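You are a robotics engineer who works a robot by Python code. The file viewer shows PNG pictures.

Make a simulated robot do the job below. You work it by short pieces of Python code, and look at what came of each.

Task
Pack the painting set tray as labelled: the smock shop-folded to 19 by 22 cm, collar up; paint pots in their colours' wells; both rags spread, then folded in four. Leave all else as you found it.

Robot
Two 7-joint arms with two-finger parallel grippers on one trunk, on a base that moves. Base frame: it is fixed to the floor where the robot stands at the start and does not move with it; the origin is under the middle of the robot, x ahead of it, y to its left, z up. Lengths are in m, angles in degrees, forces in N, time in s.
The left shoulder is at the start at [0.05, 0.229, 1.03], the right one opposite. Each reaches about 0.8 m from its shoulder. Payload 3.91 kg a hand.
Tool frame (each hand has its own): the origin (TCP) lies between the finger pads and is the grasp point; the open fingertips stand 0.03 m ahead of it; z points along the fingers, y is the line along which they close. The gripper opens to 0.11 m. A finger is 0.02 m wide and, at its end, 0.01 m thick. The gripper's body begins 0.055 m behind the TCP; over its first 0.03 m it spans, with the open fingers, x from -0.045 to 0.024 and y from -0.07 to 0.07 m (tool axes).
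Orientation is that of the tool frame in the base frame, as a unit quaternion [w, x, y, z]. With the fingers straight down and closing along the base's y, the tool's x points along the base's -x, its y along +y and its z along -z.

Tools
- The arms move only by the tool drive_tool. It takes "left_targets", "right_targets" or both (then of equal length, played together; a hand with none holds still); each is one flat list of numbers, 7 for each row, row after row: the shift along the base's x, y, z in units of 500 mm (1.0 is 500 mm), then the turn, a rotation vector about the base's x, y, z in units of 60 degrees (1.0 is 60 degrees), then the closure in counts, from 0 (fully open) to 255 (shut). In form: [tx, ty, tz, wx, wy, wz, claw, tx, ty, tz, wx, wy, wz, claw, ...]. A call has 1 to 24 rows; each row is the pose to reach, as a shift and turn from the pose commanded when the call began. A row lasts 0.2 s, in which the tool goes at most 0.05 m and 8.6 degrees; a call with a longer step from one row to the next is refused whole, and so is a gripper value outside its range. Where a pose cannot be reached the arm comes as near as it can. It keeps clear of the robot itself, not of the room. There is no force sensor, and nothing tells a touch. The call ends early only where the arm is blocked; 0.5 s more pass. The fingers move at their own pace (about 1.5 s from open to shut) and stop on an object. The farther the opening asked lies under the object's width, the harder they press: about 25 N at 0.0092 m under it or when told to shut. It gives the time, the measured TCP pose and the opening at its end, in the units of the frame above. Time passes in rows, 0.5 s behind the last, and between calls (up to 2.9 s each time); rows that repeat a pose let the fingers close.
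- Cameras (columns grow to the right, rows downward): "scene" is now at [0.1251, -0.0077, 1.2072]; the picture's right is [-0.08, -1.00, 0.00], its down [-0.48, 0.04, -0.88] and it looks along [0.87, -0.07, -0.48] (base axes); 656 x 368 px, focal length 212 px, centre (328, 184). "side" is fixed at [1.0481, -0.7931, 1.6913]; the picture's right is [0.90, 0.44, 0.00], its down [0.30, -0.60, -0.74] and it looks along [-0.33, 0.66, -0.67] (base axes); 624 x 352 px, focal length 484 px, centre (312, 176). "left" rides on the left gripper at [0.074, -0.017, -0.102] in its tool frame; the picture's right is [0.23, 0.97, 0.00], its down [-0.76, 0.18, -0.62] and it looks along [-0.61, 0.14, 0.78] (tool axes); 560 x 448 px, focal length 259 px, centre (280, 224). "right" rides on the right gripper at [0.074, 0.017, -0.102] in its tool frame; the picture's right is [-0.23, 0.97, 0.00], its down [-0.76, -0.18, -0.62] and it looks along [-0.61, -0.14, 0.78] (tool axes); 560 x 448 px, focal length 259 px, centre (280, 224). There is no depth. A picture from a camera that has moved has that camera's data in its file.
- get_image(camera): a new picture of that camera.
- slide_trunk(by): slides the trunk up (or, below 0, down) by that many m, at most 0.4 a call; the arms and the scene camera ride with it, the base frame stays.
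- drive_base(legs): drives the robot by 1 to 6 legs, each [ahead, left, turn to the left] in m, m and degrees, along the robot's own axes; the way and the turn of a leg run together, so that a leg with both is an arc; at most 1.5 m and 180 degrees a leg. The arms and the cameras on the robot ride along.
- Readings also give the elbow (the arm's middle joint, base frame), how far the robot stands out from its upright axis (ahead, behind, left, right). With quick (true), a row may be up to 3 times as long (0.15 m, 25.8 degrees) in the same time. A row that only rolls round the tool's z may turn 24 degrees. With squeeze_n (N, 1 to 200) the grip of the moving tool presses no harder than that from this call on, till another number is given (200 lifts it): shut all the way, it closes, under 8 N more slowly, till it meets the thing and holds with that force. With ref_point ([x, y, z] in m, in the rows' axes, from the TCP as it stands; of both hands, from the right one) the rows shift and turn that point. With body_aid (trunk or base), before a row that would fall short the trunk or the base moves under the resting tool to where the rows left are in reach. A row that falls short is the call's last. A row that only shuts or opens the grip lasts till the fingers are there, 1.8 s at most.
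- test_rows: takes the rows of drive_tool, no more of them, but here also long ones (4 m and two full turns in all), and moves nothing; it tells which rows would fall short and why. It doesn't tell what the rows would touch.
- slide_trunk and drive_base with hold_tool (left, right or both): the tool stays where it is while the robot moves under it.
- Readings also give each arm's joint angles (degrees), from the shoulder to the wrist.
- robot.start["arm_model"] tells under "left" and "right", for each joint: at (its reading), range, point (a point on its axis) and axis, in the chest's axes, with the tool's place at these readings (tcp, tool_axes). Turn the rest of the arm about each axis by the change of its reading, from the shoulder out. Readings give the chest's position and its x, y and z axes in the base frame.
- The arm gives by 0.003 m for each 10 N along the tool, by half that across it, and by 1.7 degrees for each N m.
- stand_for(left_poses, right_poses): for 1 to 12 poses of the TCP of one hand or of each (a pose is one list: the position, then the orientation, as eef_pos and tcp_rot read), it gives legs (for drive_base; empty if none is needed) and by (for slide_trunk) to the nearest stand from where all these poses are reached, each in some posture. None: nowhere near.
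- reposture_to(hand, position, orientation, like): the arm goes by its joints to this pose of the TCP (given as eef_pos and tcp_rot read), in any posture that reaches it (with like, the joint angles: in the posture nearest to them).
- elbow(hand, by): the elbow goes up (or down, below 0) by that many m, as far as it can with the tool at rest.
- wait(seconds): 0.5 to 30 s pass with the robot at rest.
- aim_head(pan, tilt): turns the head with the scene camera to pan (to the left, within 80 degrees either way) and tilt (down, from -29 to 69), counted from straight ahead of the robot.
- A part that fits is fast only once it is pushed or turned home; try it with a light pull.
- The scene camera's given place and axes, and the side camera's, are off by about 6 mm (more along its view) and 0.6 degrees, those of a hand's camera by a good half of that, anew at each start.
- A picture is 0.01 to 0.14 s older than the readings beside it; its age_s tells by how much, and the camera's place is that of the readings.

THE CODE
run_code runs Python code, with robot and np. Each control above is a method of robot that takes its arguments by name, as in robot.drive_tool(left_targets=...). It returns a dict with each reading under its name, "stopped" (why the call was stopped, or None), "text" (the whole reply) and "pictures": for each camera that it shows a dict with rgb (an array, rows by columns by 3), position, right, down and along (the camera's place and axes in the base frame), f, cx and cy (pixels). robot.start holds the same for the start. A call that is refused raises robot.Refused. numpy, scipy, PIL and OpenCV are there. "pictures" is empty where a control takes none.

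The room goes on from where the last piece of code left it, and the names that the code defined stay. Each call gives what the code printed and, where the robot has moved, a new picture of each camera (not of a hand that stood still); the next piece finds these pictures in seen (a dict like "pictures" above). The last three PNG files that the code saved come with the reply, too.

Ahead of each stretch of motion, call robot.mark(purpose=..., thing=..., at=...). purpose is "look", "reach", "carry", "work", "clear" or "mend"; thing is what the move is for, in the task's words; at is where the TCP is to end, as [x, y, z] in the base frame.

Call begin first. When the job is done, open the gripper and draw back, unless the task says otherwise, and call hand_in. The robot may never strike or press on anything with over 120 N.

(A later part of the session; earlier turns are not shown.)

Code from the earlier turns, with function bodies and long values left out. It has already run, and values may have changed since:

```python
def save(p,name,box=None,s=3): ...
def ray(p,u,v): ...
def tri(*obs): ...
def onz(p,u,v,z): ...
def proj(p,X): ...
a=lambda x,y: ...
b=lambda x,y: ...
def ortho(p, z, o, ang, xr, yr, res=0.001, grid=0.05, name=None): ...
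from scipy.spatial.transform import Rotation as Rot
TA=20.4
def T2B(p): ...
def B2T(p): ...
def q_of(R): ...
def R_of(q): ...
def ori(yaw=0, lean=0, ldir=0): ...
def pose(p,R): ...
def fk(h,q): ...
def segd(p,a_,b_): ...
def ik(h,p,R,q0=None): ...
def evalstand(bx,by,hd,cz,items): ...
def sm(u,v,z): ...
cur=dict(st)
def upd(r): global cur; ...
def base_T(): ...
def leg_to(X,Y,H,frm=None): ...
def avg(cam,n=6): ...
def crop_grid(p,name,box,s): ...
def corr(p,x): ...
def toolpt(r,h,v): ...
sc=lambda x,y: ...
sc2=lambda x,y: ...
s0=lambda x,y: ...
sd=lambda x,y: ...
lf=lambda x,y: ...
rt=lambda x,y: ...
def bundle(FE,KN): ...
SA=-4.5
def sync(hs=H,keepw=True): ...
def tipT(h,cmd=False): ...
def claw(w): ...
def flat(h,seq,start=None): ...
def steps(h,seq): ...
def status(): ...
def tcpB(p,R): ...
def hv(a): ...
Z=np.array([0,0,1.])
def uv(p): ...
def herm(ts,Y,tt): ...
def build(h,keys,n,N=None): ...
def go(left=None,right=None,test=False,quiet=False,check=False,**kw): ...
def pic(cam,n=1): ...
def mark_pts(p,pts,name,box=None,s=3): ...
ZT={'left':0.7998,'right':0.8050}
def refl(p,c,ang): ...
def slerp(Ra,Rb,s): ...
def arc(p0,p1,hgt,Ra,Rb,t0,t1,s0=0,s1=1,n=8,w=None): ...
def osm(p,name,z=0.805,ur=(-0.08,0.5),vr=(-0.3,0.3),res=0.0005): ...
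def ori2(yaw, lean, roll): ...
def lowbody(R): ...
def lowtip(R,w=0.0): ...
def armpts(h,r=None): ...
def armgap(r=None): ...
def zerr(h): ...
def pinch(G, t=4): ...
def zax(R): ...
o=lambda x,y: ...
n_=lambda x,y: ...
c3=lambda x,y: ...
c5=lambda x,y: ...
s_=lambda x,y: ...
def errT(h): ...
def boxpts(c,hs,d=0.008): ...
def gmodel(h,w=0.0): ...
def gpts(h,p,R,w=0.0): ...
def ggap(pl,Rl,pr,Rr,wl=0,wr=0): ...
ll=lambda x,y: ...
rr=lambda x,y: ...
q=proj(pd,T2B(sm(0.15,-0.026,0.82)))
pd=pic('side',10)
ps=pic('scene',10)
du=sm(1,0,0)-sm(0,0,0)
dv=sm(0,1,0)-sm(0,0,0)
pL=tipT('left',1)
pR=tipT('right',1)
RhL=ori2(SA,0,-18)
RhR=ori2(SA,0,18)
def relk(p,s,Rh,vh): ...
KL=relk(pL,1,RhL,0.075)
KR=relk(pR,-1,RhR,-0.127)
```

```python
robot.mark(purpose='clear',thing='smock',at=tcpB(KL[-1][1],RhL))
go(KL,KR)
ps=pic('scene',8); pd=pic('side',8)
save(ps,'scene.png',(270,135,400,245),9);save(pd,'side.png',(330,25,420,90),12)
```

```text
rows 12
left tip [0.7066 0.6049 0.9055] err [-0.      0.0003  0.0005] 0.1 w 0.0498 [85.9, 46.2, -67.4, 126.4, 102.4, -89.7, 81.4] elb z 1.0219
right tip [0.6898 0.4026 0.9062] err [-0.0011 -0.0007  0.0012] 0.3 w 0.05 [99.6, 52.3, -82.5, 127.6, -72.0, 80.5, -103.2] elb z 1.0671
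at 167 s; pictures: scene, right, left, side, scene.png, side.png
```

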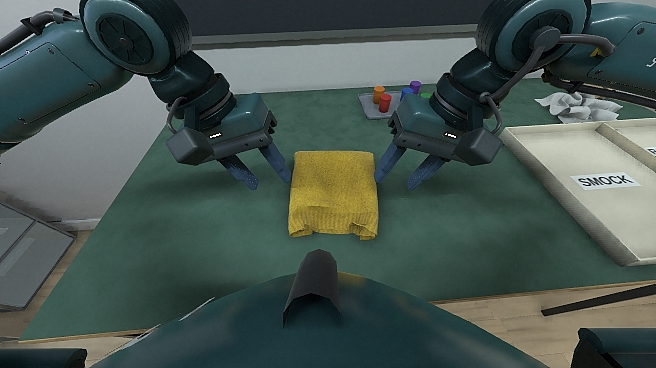

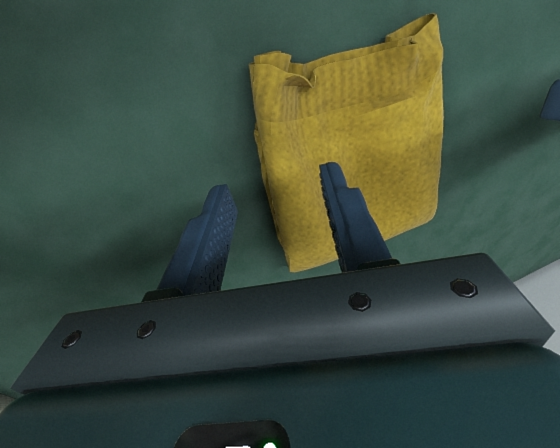

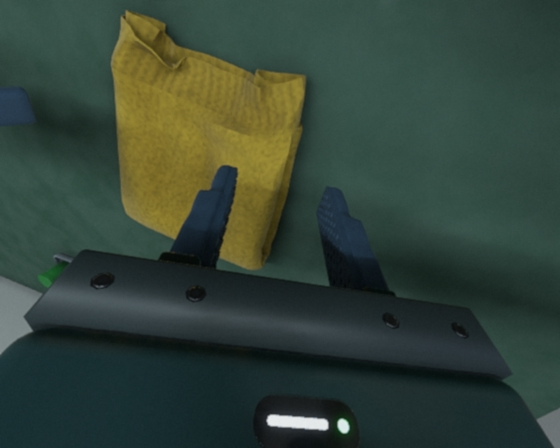

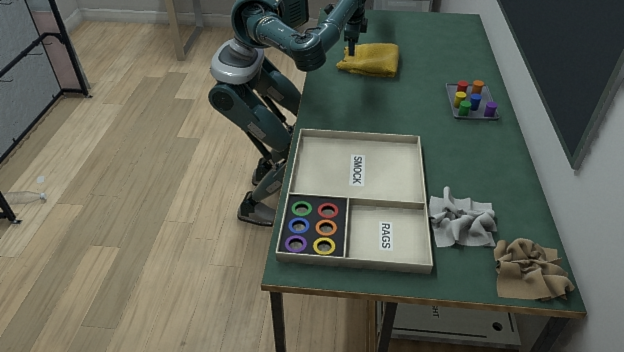

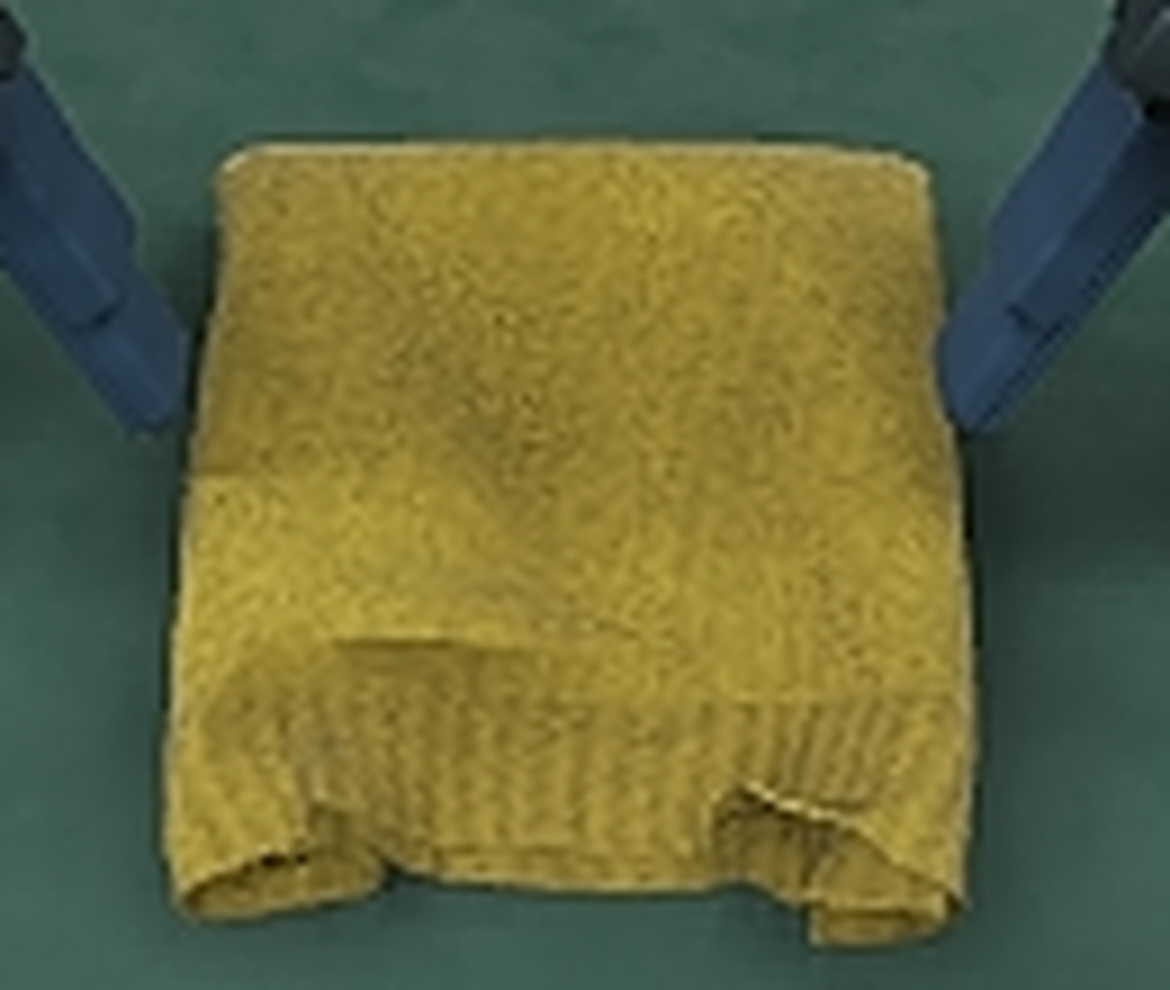

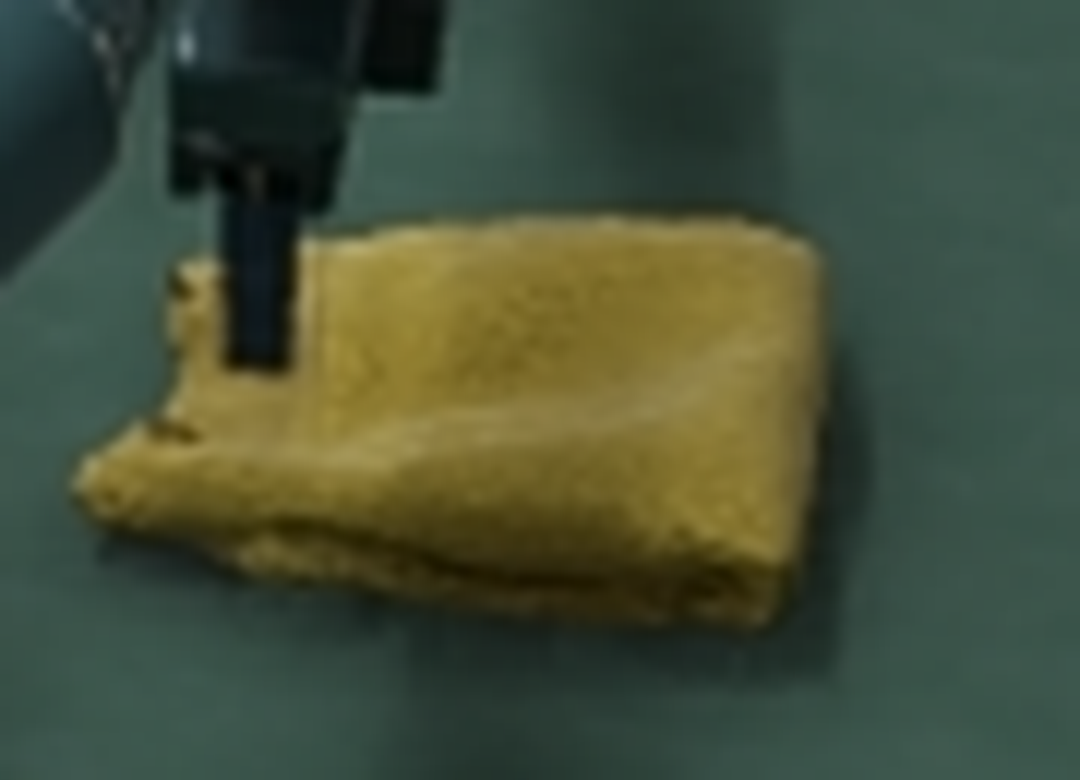

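```python
pl=pic('left',6);pr=pic('right',6)
save(pl,'left.png',(90,0,330,280),4);save(pr,'right.png',(230,0,470,280),4)
```

```text
at 167 s; pictures: left.png, right.png
```

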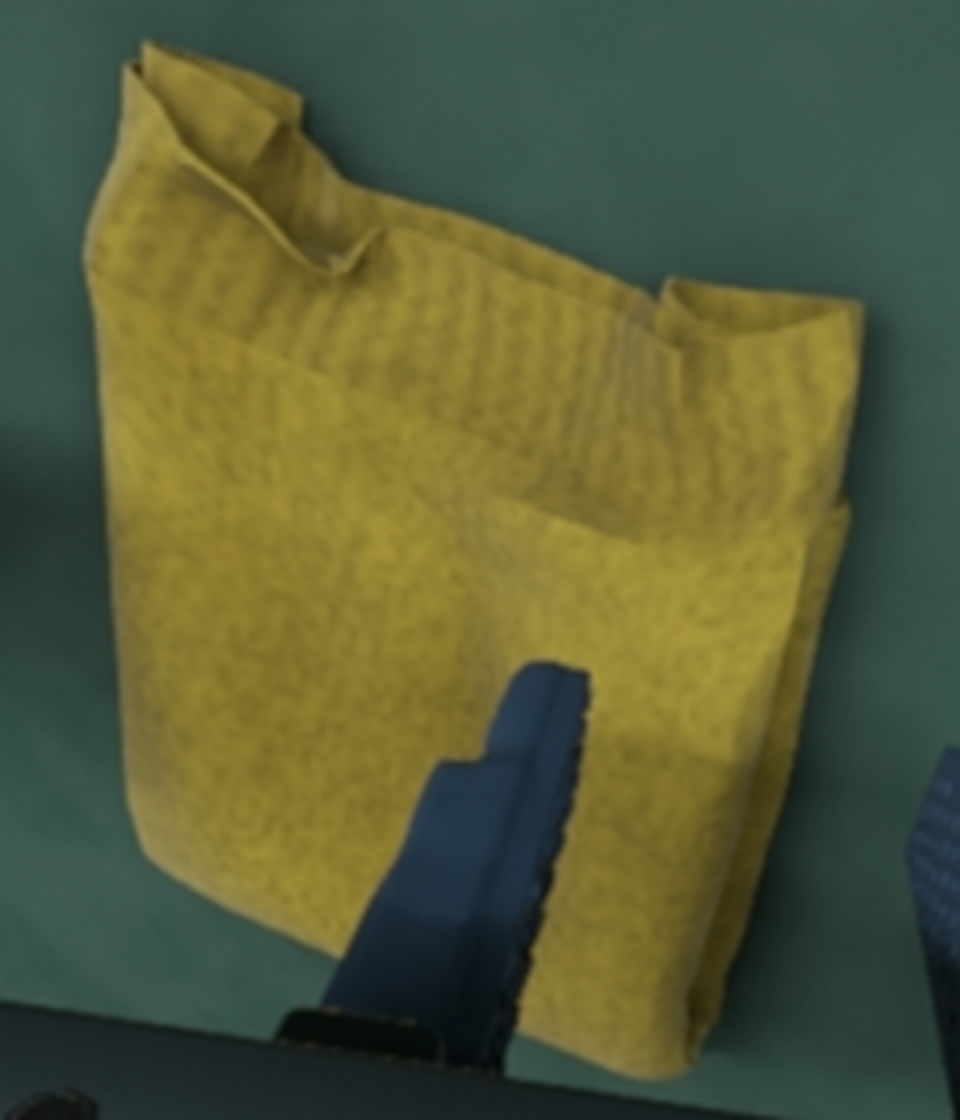

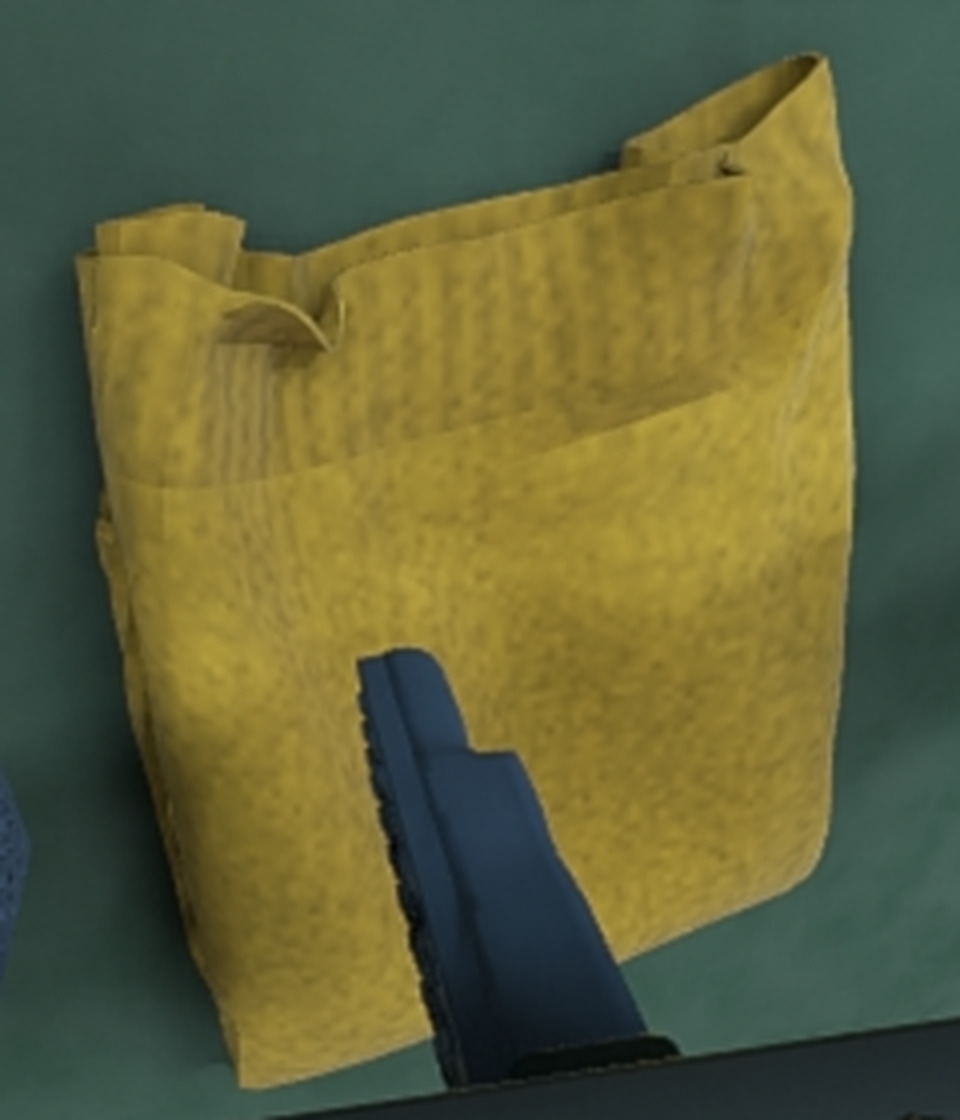

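```python
def Lp(x,y): return (pl,90+x/4-0.5+0.125,y/4-0.5+0.125)
def Rp(x,y): return (pr,230+x/4-0.5+0.125,y/4-0.5+0.125)
def show(n,*o):
    x,e=tri(*o);t=B2T(x);print(n,np.round(uv(t),4),round(t[2],4),e);return t
show('hem R corner',Lp(127,65),Rp(77,257))
show('hem R corner2',Lp(146,41),Rp(97,224))
show('hem R inner',Lp(303,97),Rp(245,220))
show('hem L corner',Lp(862,303),Rp(826,56))
show('hem L inner',Lp(668,278),Rp(624,142))
show('notch',Lp(681,352),Rp(748,176))
show('notch2',Lp(335,275),Rp(330,350))
osm(pl,'ol.png',z=0.815,ur=(-0.03,0.32),vr=(-0.18,0.12),res=0.0004);osm(pr,'or.png',z=0.815,ur=(-0.03,0.32),vr=(-0.18,0.12),res=0.0004);osm(pd,'od.png',z=0.82,ur=(-0.03,0.32),vr=(-0.18,0.12),res=0.0004)
```

```text
hem R corner [ 0.0344 -0.1062] 0.8141 [0.0021, 0.0021]
hem R corner2 [ 0.0299 -0.1011] 0.8139 [0.0016, 0.0016]
hem R inner [ 0.0344 -0.0711] 0.8062 [0.001, 0.001]
hem L corner [0.0376 0.054 ] 0.8124 [0.0001, 0.0001]
hem L inner [0.0434 0.0126] 0.8057 [0.0011, 0.0011]
notch [0.052  0.0254] 0.8269 [0.0005, 0.0005]
notch2 [ 0.0618 -0.0599] 0.8123 [0.0008, 0.0008]
at 167 s; pictures: ol.png, or.png, od.png
```

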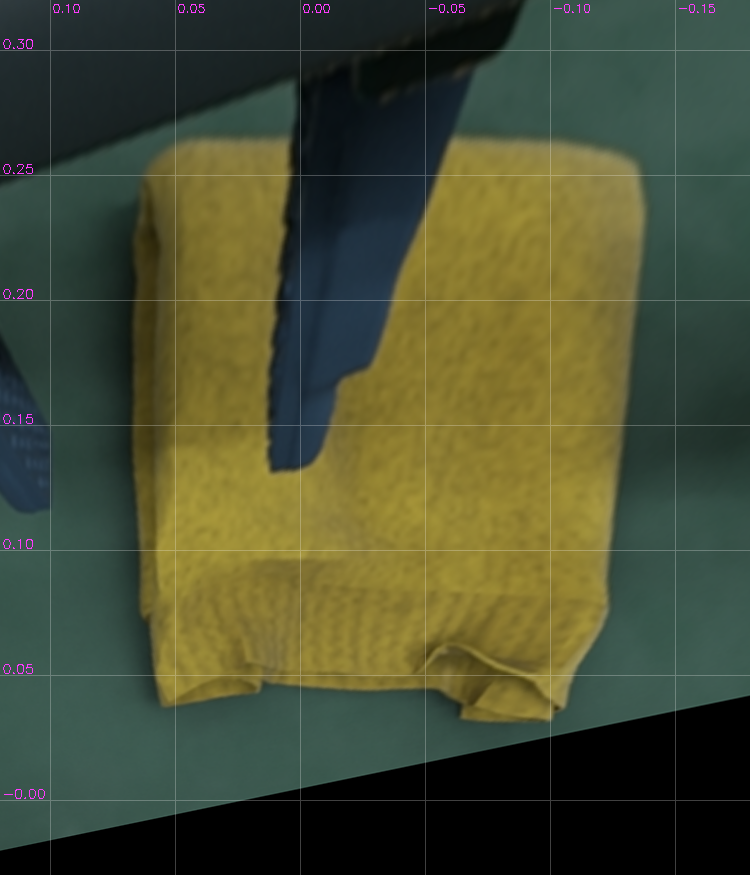

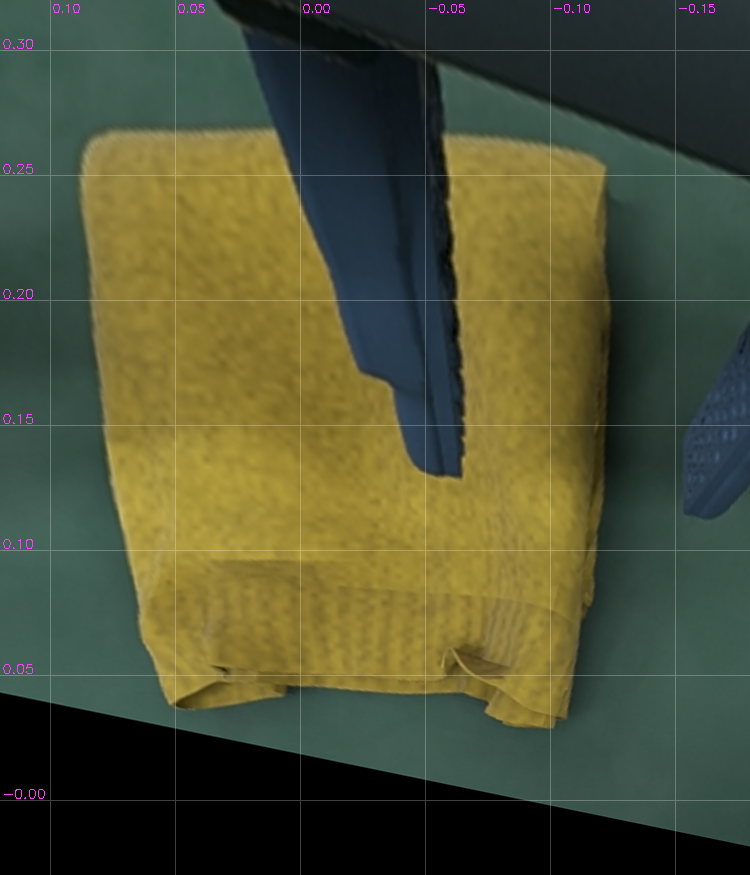

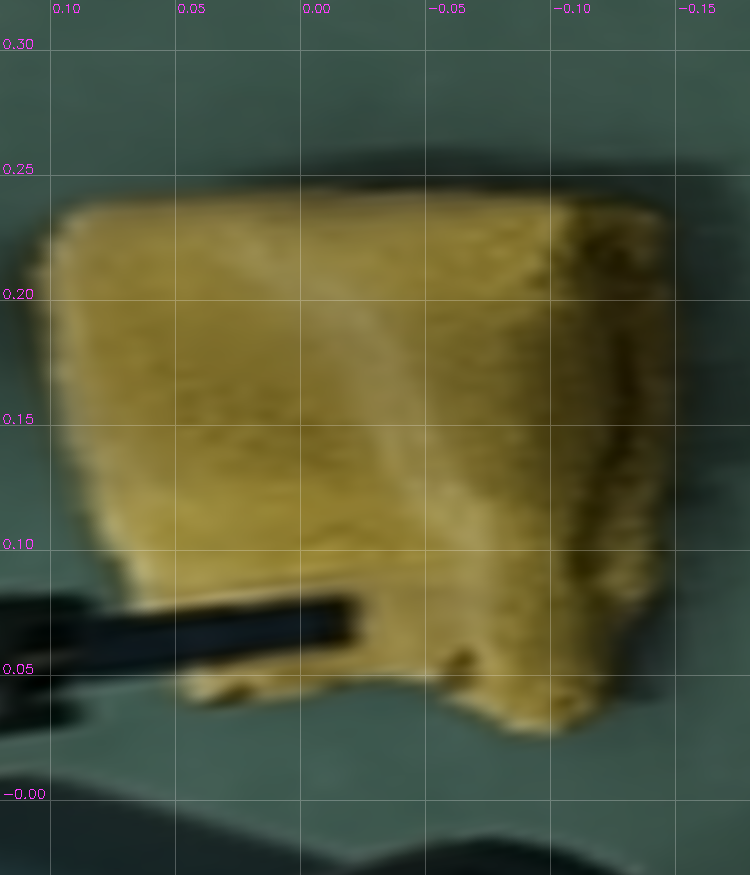

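```python
def oflip(yaw,s,roll,tw,lean=0):
    # s=+1 left hand, -1 right; fingertips roll inward; twist tw about the tool axis turns the near end up and over
    return ori2(yaw,lean,-s*roll)*Rot.from_euler('z',-s*tw,degrees=True)
for s in (1,-1):
    for tw in (0,90,180):
        R=oflip(0,s,60,tw);print(s,tw,'x',np.round(B2T(R.apply([1,0,0])),2),'z',np.round(B2T(R.apply([0,0,1])),2))
def trace(h,path,bx,by,hd,cz,q0):
    Rb=Rot.from_euler('z',TA+hd,degrees=True);o=T2B((bx,by,cz));q=np.array(q0,float)
    for p,R in path:
        q,e,ea,pts,cl=ik(h,Rb.inv().apply(np.array(tcpB(p,R))-o),(Rb.inv()*R).as_matrix(),q)
        print(h,np.round(p,3),'err %.3f %.1f'%(e,ea),np.round(q).astype(int),'elb',np.round(pts[3],2))
b=base_T()
prof=[(0.11,0.81,15,0),(0.12,0.87,35,20),(0.15,0.93,55,45),(0.19,0.98,70,70),(0.22,1.02,75,90),(0.17,0.97,75,105),(0.17,0.92,65,125),(0.16,0.87,50,145),(0.16,0.84,40,160)]
for h,s,v in (('left',1,0.05),('right',-1,-0.105)):
    trace(h,[(sm(u,v,z),oflip(SA,s,r,t)) for u,z,r,t in prof],b[0],b[1],b[2],1.03,cur[h+'_joint angles'])
```

```text
1 0 x [-1. -0.  0.] z [ 0.   -0.87 -0.5 ]
1 90 x [-0.   -0.5   0.87] z [ 0.   -0.87 -0.5 ]
1 180 x [ 1. -0.  0.] z [ 0.   -0.87 -0.5 ]
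-1 0 x [-1. -0.  0.] z [-0.    0.87 -0.5 ]
-1 90 x [-0.    0.5   0.87] z [-0.    0.87 -0.5 ]
-1 180 x [1. 0. 0.] z [-0.    0.87 -0.5 ]
left [0.73  0.578 0.81 ] err 0.000 0.0 [ 89  41 -90 121  91 -75  80] elb [ 0.3   0.42 -0.01]
left [0.74  0.577 0.87 ] err 0.000 0.0 [ 78  52 -73 122 101 -68  88] elb [ 0.25  0.46 -0.04]
left [0.769 0.574 0.93 ] err 0.000 0.0 [ 61  52 -49 116 111 -66 100] elb [ 0.23  0.46 -0.09]
left [0.809 0.571 0.98 ] err 0.000 0.0 [ 53  44 -35 106 117 -68 118] elb [ 0.24  0.44 -0.13]
left [0.839 0.569 1.02 ] err 0.000 0.0 [ 60  42 -37  97 123 -68 135] elb [ 0.27  0.43 -0.11]
left [0.789 0.573 0.97 ] err 0.000 0.0 [ 54  53 -44 111 128 -56 144] elb [ 0.22  0.47 -0.11]
left [0.789 0.573 0.92 ] err 0.000 0.0 [ 76  59 -76 111 135 -48 157] elb [ 0.22  0.48 -0.04]
left [0.779 0.574 0.87 ] err 0.000 0.0 [ 116   51 -125  114  147  -35  170] elb [0.24 0.46 0.08]
left [0.779 0.574 0.84 ] err 0.006 3.9 [ 127   38 -144  113  162  -29  170] elb [0.26 0.41 0.14]
right [0.717 0.423 0.81 ] err 0.000 0.0 [  91   45  -92  123  -87   74 -103] elb [ 0.28 -0.43  0.  ]
right [0.727 0.422 0.87 ] err 0.000 0.0 [ 82  57 -76 123 -75  66 -96] elb [ 0.24 -0.48 -0.02]
right [0.757 0.42  0.93 ] err 0.000 0.0 [ 72  60 -63 116 -59  60 -88] elb [ 0.21 -0.49 -0.04]
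right [0.797 0.417 0.98 ] err 0.000 0.0 [ 69  57 -58 105 -44  58 -75] elb [ 0.22 -0.48 -0.06]
right [0.827 0.414 1.02 ] err 0.000 0.0 [ 75  54 -61  97 -37  59 -59] elb [ 0.24 -0.47 -0.04]
right [0.777 0.418 0.97 ] err 0.000 0.0 [ 62  61 -56 110 -40  53 -46] elb [ 0.2  -0.49 -0.07]
right [0.777 0.418 0.92 ] err 0.000 0.0 [ 64  60 -61 110 -50  55 -21] elb [ 0.21 -0.49 -0.07]
right [0.767 0.419 0.87 ] err 0.000 0.0 [ 70  58 -69 114 -65  59  11] elb [ 0.22 -0.48 -0.05]
right [0.767 0.419 0.84 ] err 0.000 0.0 [ 75  55 -75 114 -74  62  33] elb [ 0.24 -0.47 -0.05]
at 167 s; pictures: none, as the robot has not moved
```

```python
YC=-0.108
prof2=[(0.66,1.02,75,90),(0.68,0.96,70,110),(0.73,0.91,60,130),(0.765,0.87,50,145),(0.775,0.84,42,155)]
for bx,by in ((0.30,-0.11),(0.22,-0.11),(0.22,-0.2),(0.28,-0.22)):
    print(bx,by)
    trace('left',[(np.array([x,YC+0.075,z]),oflip(0,1,r,t)) for x,z,r,t in prof2],bx,by,0,1.03,[60,42,-37,97,123,-68,135])
    trace('right',[(np.array([x,YC-0.075,z]),oflip(0,-1,r,t)) for x,z,r,t in prof2[-1:]],bx,by,0,1.03,[75,54,-61,97,-37,59,-59])
```

```text
0.3 -0.11
left [ 0.66  -0.033  1.02 ] err 0.000 0.0 [ 50  60 -33 125 130 -55 141] elb [ 0.19  0.49 -0.09]
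left [ 0.68  -0.033  0.96 ] err 0.000 0.0 [ 62  65 -56 121 134 -50 148] elb [ 0.18  0.5  -0.06]
left [ 0.73  -0.033  0.91 ] err 0.000 0.0 [ 85  60 -86 110 135 -49 162] elb [ 0.22  0.49 -0.01]
left [ 0.765 -0.033  0.87 ] err 0.000 0.0 [ 105   50 -113  102  143  -45  170] elb [0.26 0.45 0.05]
left [ 0.775 -0.033  0.84 ] err 0.000 0.0 [ 119   38 -136   99  158  -38  170] elb [0.28 0.41 0.11]
right [ 0.775 -0.183  0.84 ] err 0.000 0.0 [ 77  47 -77  99 -70  63  20] elb [ 0.27 -0.44 -0.05]
0.22 -0.11
left [ 0.66  -0.033  1.02 ] err 0.000 0.0 [ 56  48 -36 106 125 -65 137] elb [ 0.24  0.45 -0.11]
left [ 0.68  -0.033  0.96 ] err 0.000 0.0 [ 62  52 -52 102 129 -60 146] elb [ 0.24  0.46 -0.08]
left [ 0.73  -0.033  0.91 ] err 0.000 0.0 [ 78  48 -75  89 132 -60 159] elb [ 0.27  0.45 -0.04]
left [ 0.765 -0.033  0.87 ] err 0.000 0.0 [ 89  41 -92  79 134 -60 170] elb [ 0.3   0.42 -0.01]
left [ 0.775 -0.033  0.84 ] err 0.000 0.0 [ 106   32 -122   76  153  -52  170] elb [0.31 0.38 0.06]
right [ 0.775 -0.183  0.84 ] err 0.000 0.0 [ 81  36 -80  76 -64  67   8] elb [ 0.31 -0.39 -0.04]
0.22 -0.2
left [ 0.66  -0.033  1.02 ] err 0.000 0.0 [ 48  54 -22 101 132 -78 130] elb [ 0.2   0.47 -0.11]
left [ 0.68  -0.033  0.96 ] err 0.000 0.0 [ 52  57 -36  97 132 -74 140] elb [ 0.2   0.48 -0.1 ]
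left [ 0.73  -0.033  0.91 ] err 0.000 0.0 [ 71  55 -63  85 132 -73 152] elb [ 0.24  0.47 -0.06]
left [ 0.765 -0.033  0.87 ] err 0.000 0.0 [ 82  49 -81  76 131 -71 164] elb [ 0.27  0.45 -0.03]
left [ 0.775 -0.033  0.84 ] err 0.000 0.0 [  96   45 -105   73  138  -65  170] elb [0.28 0.43 0.02]
right [ 0.775 -0.183  0.84 ] err 0.000 0.0 [ 81  24 -80  73 -69  63  16] elb [ 0.34 -0.34 -0.04]
0.28 -0.22
left [ 0.66  -0.033  1.02 ] err 0.000 0.0 [ 33  61  -7 112 136 -77 131] elb [ 0.15  0.5  -0.12]
left [ 0.68  -0.033  0.96 ] err 0.000 0.0 [ 36  66 -22 109 136 -73 140] elb [ 0.14  0.51 -0.1 ]
left [ 0.73  -0.033  0.91 ] err 0.000 0.0 [ 67  67 -63  99 136 -69 152] elb [ 0.18  0.51 -0.05]
left [ 0.765 -0.033  0.87 ] err 0.000 0.0 [ 85  61 -86  92 133 -67 165] elb [ 0.22  0.49 -0.01]
left [ 0.775 -0.033  0.84 ] err 0.000 0.0 [ 106   55 -117   90  141  -58  170] elb [0.24 0.47 0.04]
right [ 0.775 -0.183  0.84 ] err 0.000 0.0 [ 79  28 -80  89 -77  59  29] elb [ 0.33 -0.36 -0.05]
at 167 s; pictures: none, as the robot has not moved
```

```python
RgL=ori2(SA,0,-13);RgR=ori2(SA,0,13);w=0.044
gL=sm(0.094,0.0595,ZT['left']-lowtip(RgL,w)+0.003);gR=sm(0.094,-0.1135,ZT['right']-lowtip(RgR,w)+0.003)
print(gL,gR,ggap(gL,RgL,gR,RgR,w,w))
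robot.mark(purpose='reach',thing='smock',at=tcpB(gL,RgL))
go([(3,gL+Z*0.035+dv*0.003,RgL,w),(7,gL,None,w)],[(3,gR+Z*0.035-dv*0.003,RgR,w),(7,gR,None,w)],check=True)
pl=pic('left',4);pr=pic('right',4)
save(pl,'left.png',(100,20,420,300),3);save(pr,'right.png',(140,20,460,300),3)
```

```text
[0.7144 0.5883 0.8095] [0.7008 0.4159 0.8147] 0.08278830017595094
rows 7
left tip [0.7141 0.5888 0.8095] err [-0.0003  0.0005 -0.0001] 0.3 w 0.0435 [77.6, 41.4, -77.8, 125.1, 86.4, -85.5, 82.5] elb z 0.981
right tip [0.7007 0.4154 0.8155] err [-0.0001 -0.0006  0.0007] 0.2 w 0.0437 [92.4, 46.0, -92.7, 126.4, -87.0, 75.3, -99.8] elb z 1.039
at 168 s; pictures: scene, right, left, side, left.png, right.png
```

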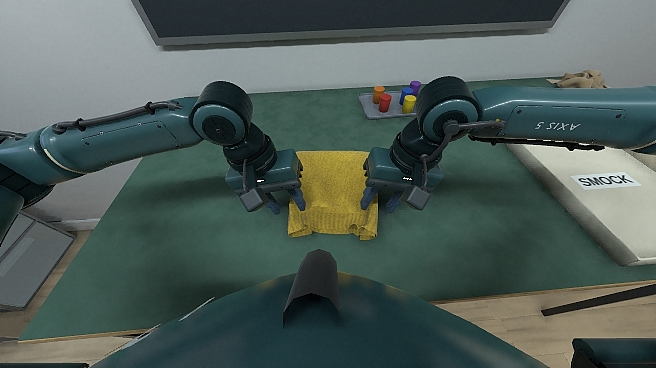

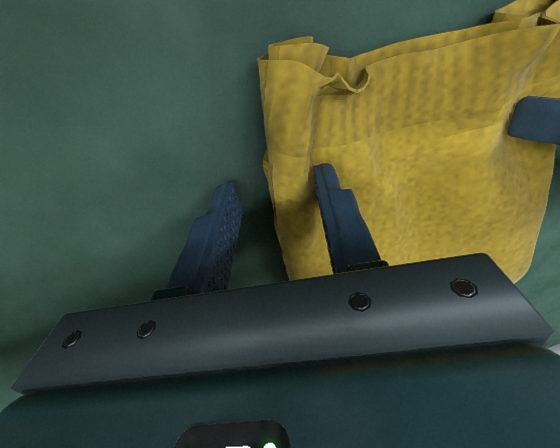

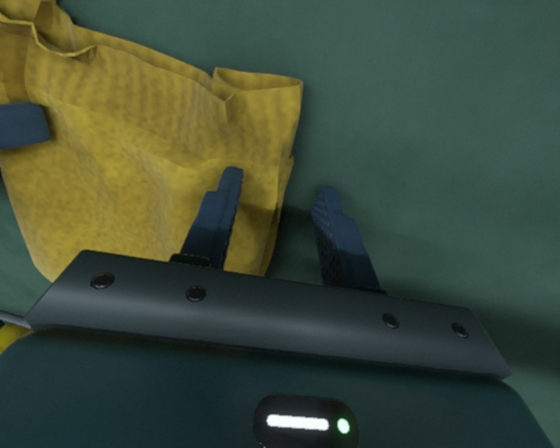

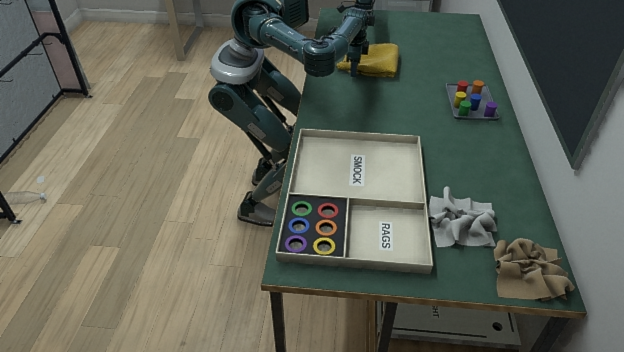

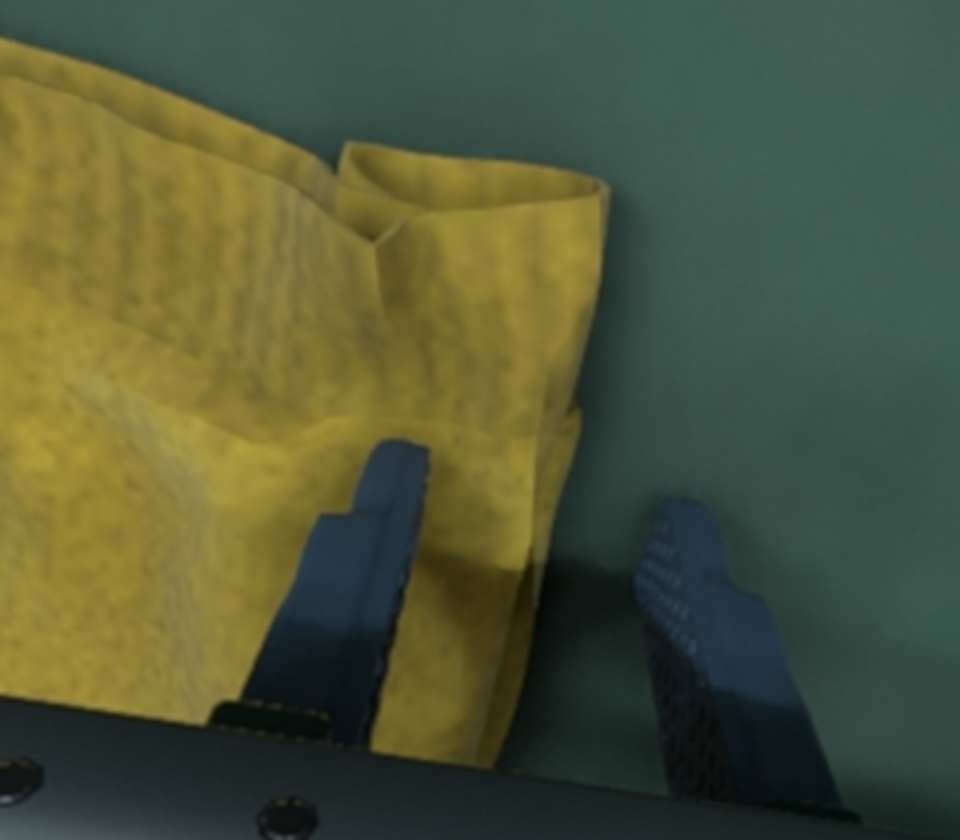

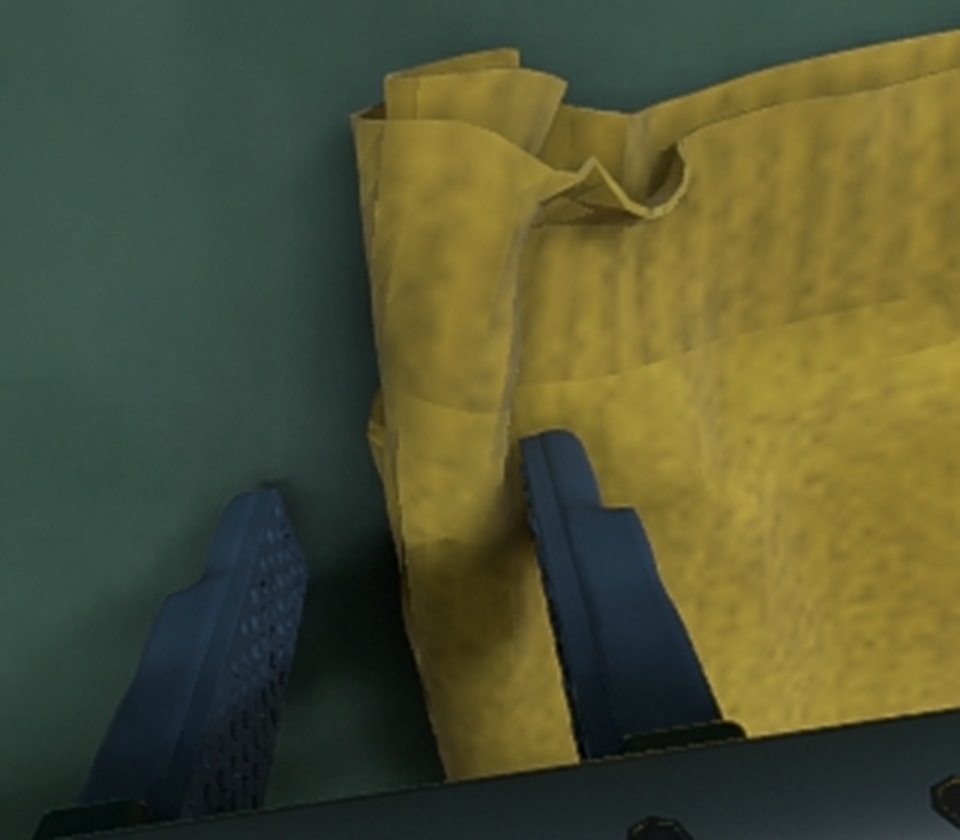

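```python
g2L=gL+du*0.022-Z*0.001;g2R=gR+du*0.024-Z*0.001
robot.mark(purpose='work',thing='smock',at=tcpB(g2L,RgL))
go([(4,g2L,None,w)],[(4,g2R,None,w)])
pl=pic('left',4);pr=pic('right',4);pd=pic('side',6)
osm(pl,'ol.png',z=0.815,ur=(-0.0,0.30),vr=(-0.18,0.12),res=0.0004);osm(pr,'or.png',z=0.815,ur=(-0.0,0.30),vr=(-0.18,0.12),res=0.0004);osm(pd,'od.png',z=0.82,ur=(-0.0,0.30),vr=(-0.18,0.12),res=0.0004)
```

```text
rows 4
left tip [0.7357 0.5869 0.8087] err [-0.0005  0.0003  0.0001] 0.3 w 0.0435 [77.7, 40.3, -77.6, 120.4, 86.8, -85.7, 78.8] elb z 0.9809
right tip [0.724  0.4135 0.8139] err [-0.0007 -0.0007  0.0001] 0.3 w 0.0437 [91.8, 44.8, -92.3, 121.4, -86.3, 75.6, -103.7] elb z 1.0359
at 170 s; pictures: scene, right, left, side, ol.png, or.png, od.png
```

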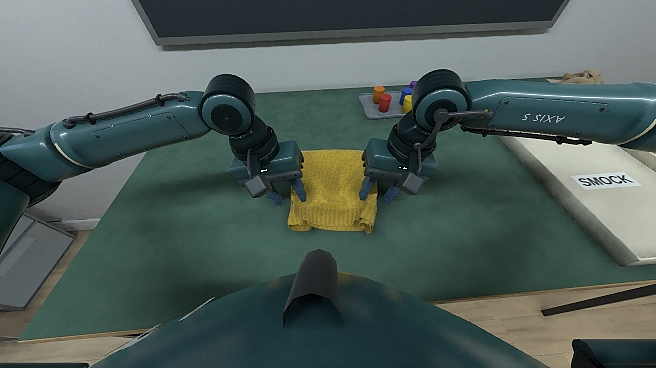

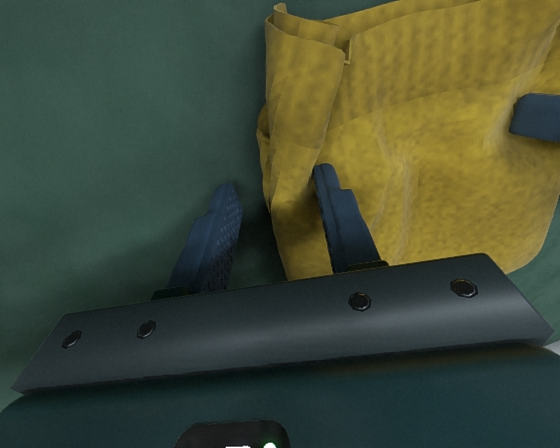

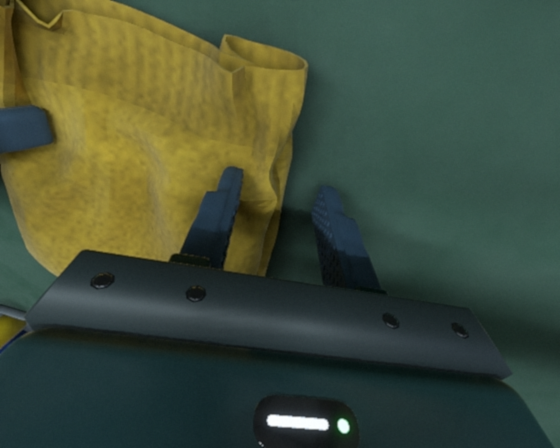

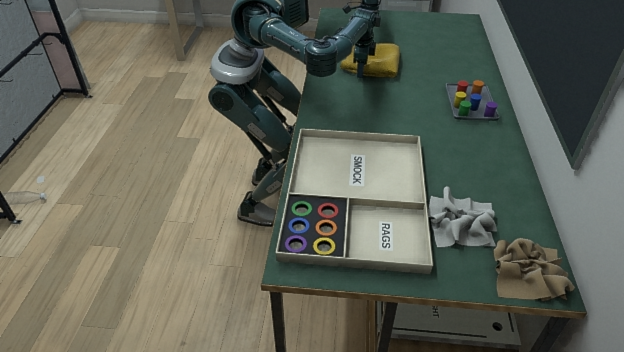

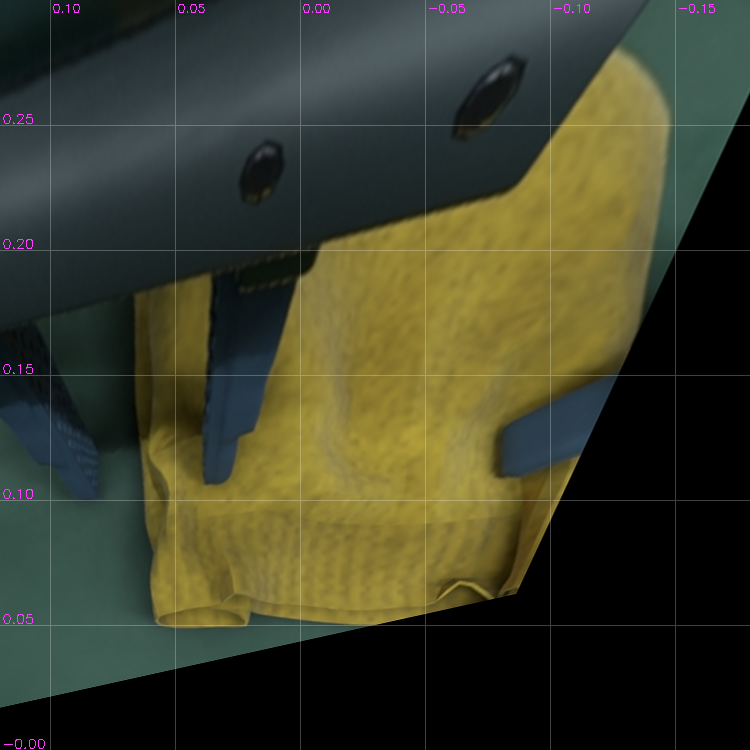

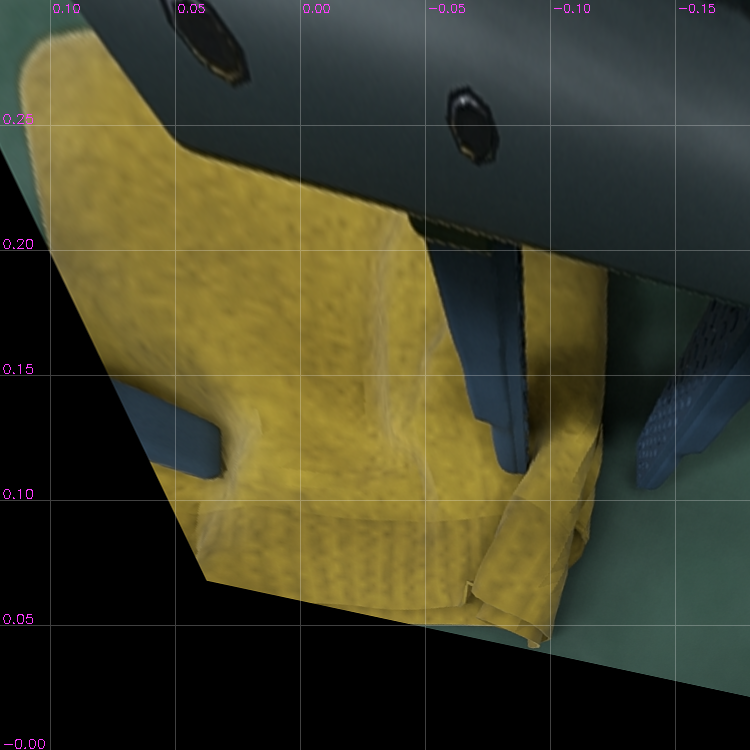

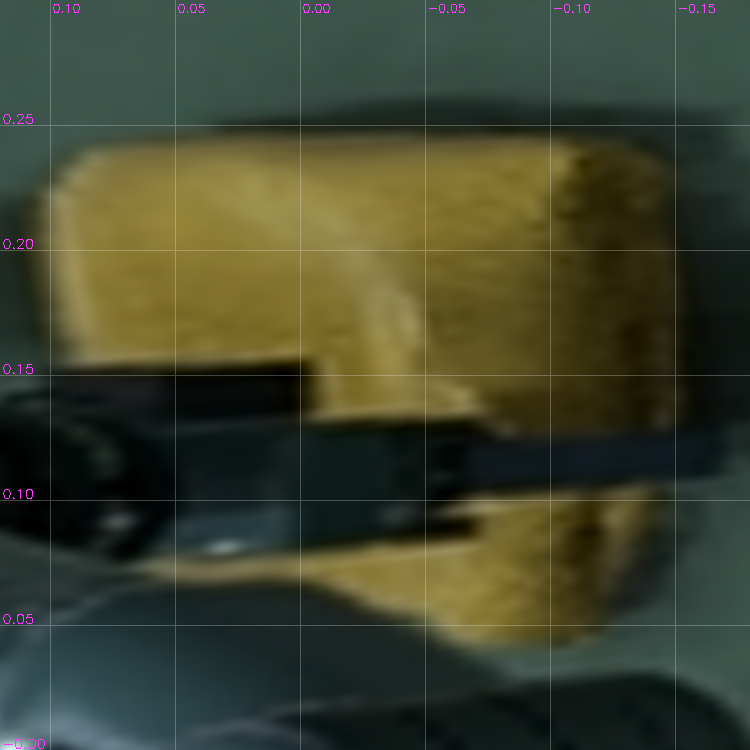

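```python
def sk(p,s):
    a=p-Z*0.004;b=a-dv*s*0.0175+Z*0.001
    return [(1,a,None,0.044),(2,a-dv*s*0.005,None,0.035),(5,b,None,0.0),(6,None,None,0.0)]
kl=sk(g2L,1);kr=sk(g2R,-1)
robot.mark(purpose='reach',thing='smock',at=tcpB(kl[2][1],RgL))
go(kl,kr)
pl=pic('left',4);pr=pic('right',4)
save(pl,'left.png',(100,20,420,300),3);save(pr,'right.png',(140,20,460,300),3)
```

```text
rows 6
left tip [0.7355 0.5697 0.8077] err [0.0005 0.0004 0.0022] 0.4 w 0.007 [77.9, 36.8, -78.1, 119.1, 85.5, -86.0, 81.1] elb z 0.9791
right tip [0.7259 0.4306 0.8134] err [-0.0003 -0.0007  0.0026] 0.2 w 0.0065 [91.6, 41.2, -92.3, 120.3, -87.2, 75.7, -101.2] elb z 1.036
at 171 s; pictures: scene, right, left, side, left.png, right.png
```

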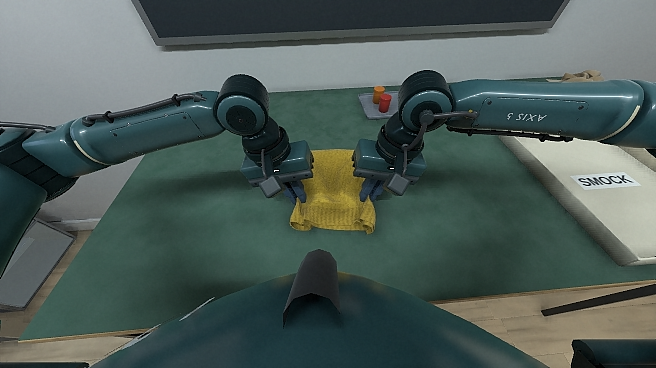

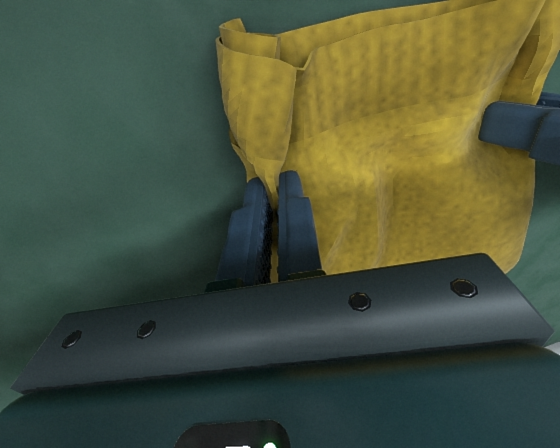

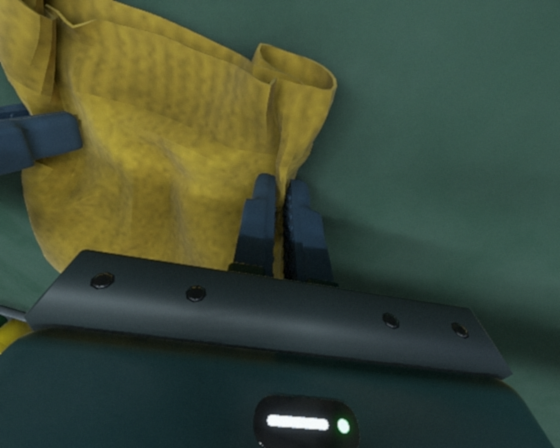

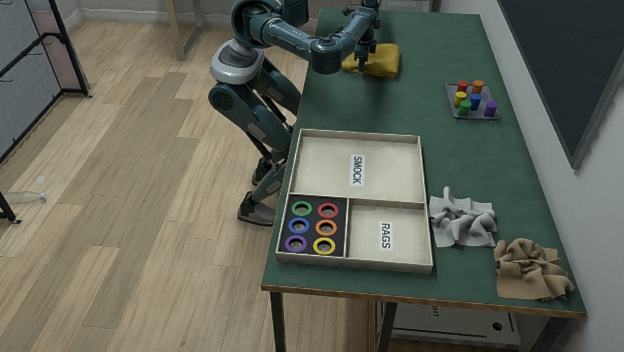

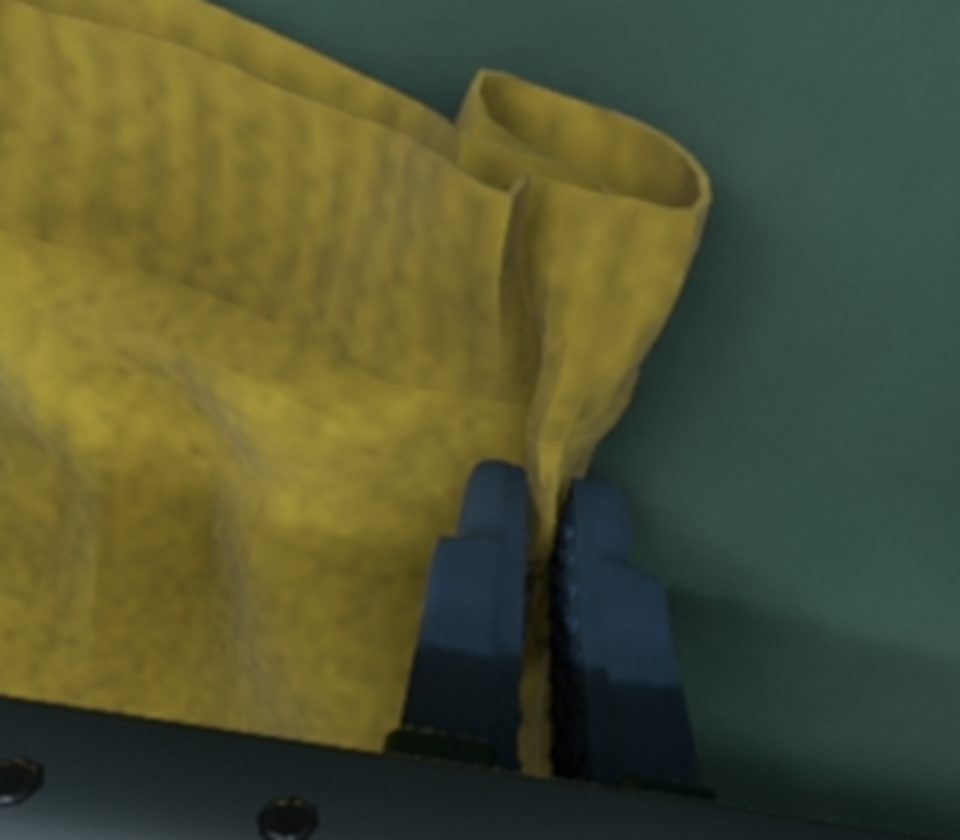

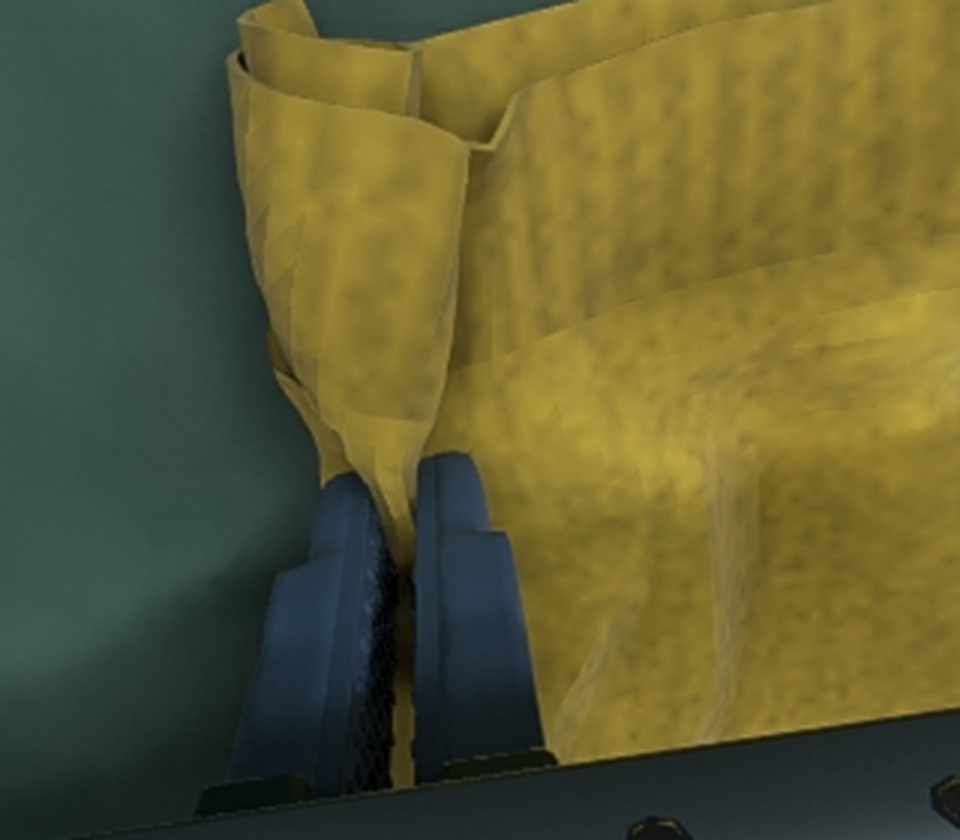

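```python
pL=tipT('left',1);pR=tipT('right',1);print(uv(pL),uv(pR))
vL,vR=uv(pL)[1],uv(pR)[1]
def fl(u,z,r,t,dvv=0.0):
    return (sm(u,vL+dvv,z),oflip(SA,1,r,t)),(sm(u,vR-dvv,z+0.0055),oflip(SA,-1,r,t))
def keys(prof,f):
    KL=[];KR=[]
    for row,*a in prof:
        l,r=f(*a);KL.append((row,l[0],l[1],0.0));KR.append((row,r[0],r[1],0.0))
    return KL,KR
KL,KR=keys([(2,0.118,0.825,19,4),(6,0.128,0.868,38,22)],fl)
robot.mark(purpose='carry',thing='smock',at=tcpB(np.array([0.775,YC+0.07,0.84]),oflip(0,1,45,140)))
go(KL,KR,check=True)
pl=pic('left',4);pr=pic('right',4);pd=pic('side',8);ps=pic('scene',8)
save(ps,'scene.png',(260,110,410,245),7);save(pd,'side.png',(330,20,420,90),12)
```

```text
[0.116 0.042] [ 0.118 -0.096]
rows 6
left tip [0.7466 0.5678 0.8679] err [-0.0002 -0.0004 -0.0001] 0.4 w 0.0067 [70.9, 50.4, -65.7, 120.7, 99.4, -69.0, 88.1] elb z 0.9701
right tip [0.7361 0.4298 0.8747] err [ 0.     -0.0009  0.0012] 0.2 w 0.006 [85.8, 56.4, -81.8, 121.2, -71.9, 61.0, -97.2] elb z 1.02
at 174 s; pictures: scene, right, left, side, scene.png, side.png
```

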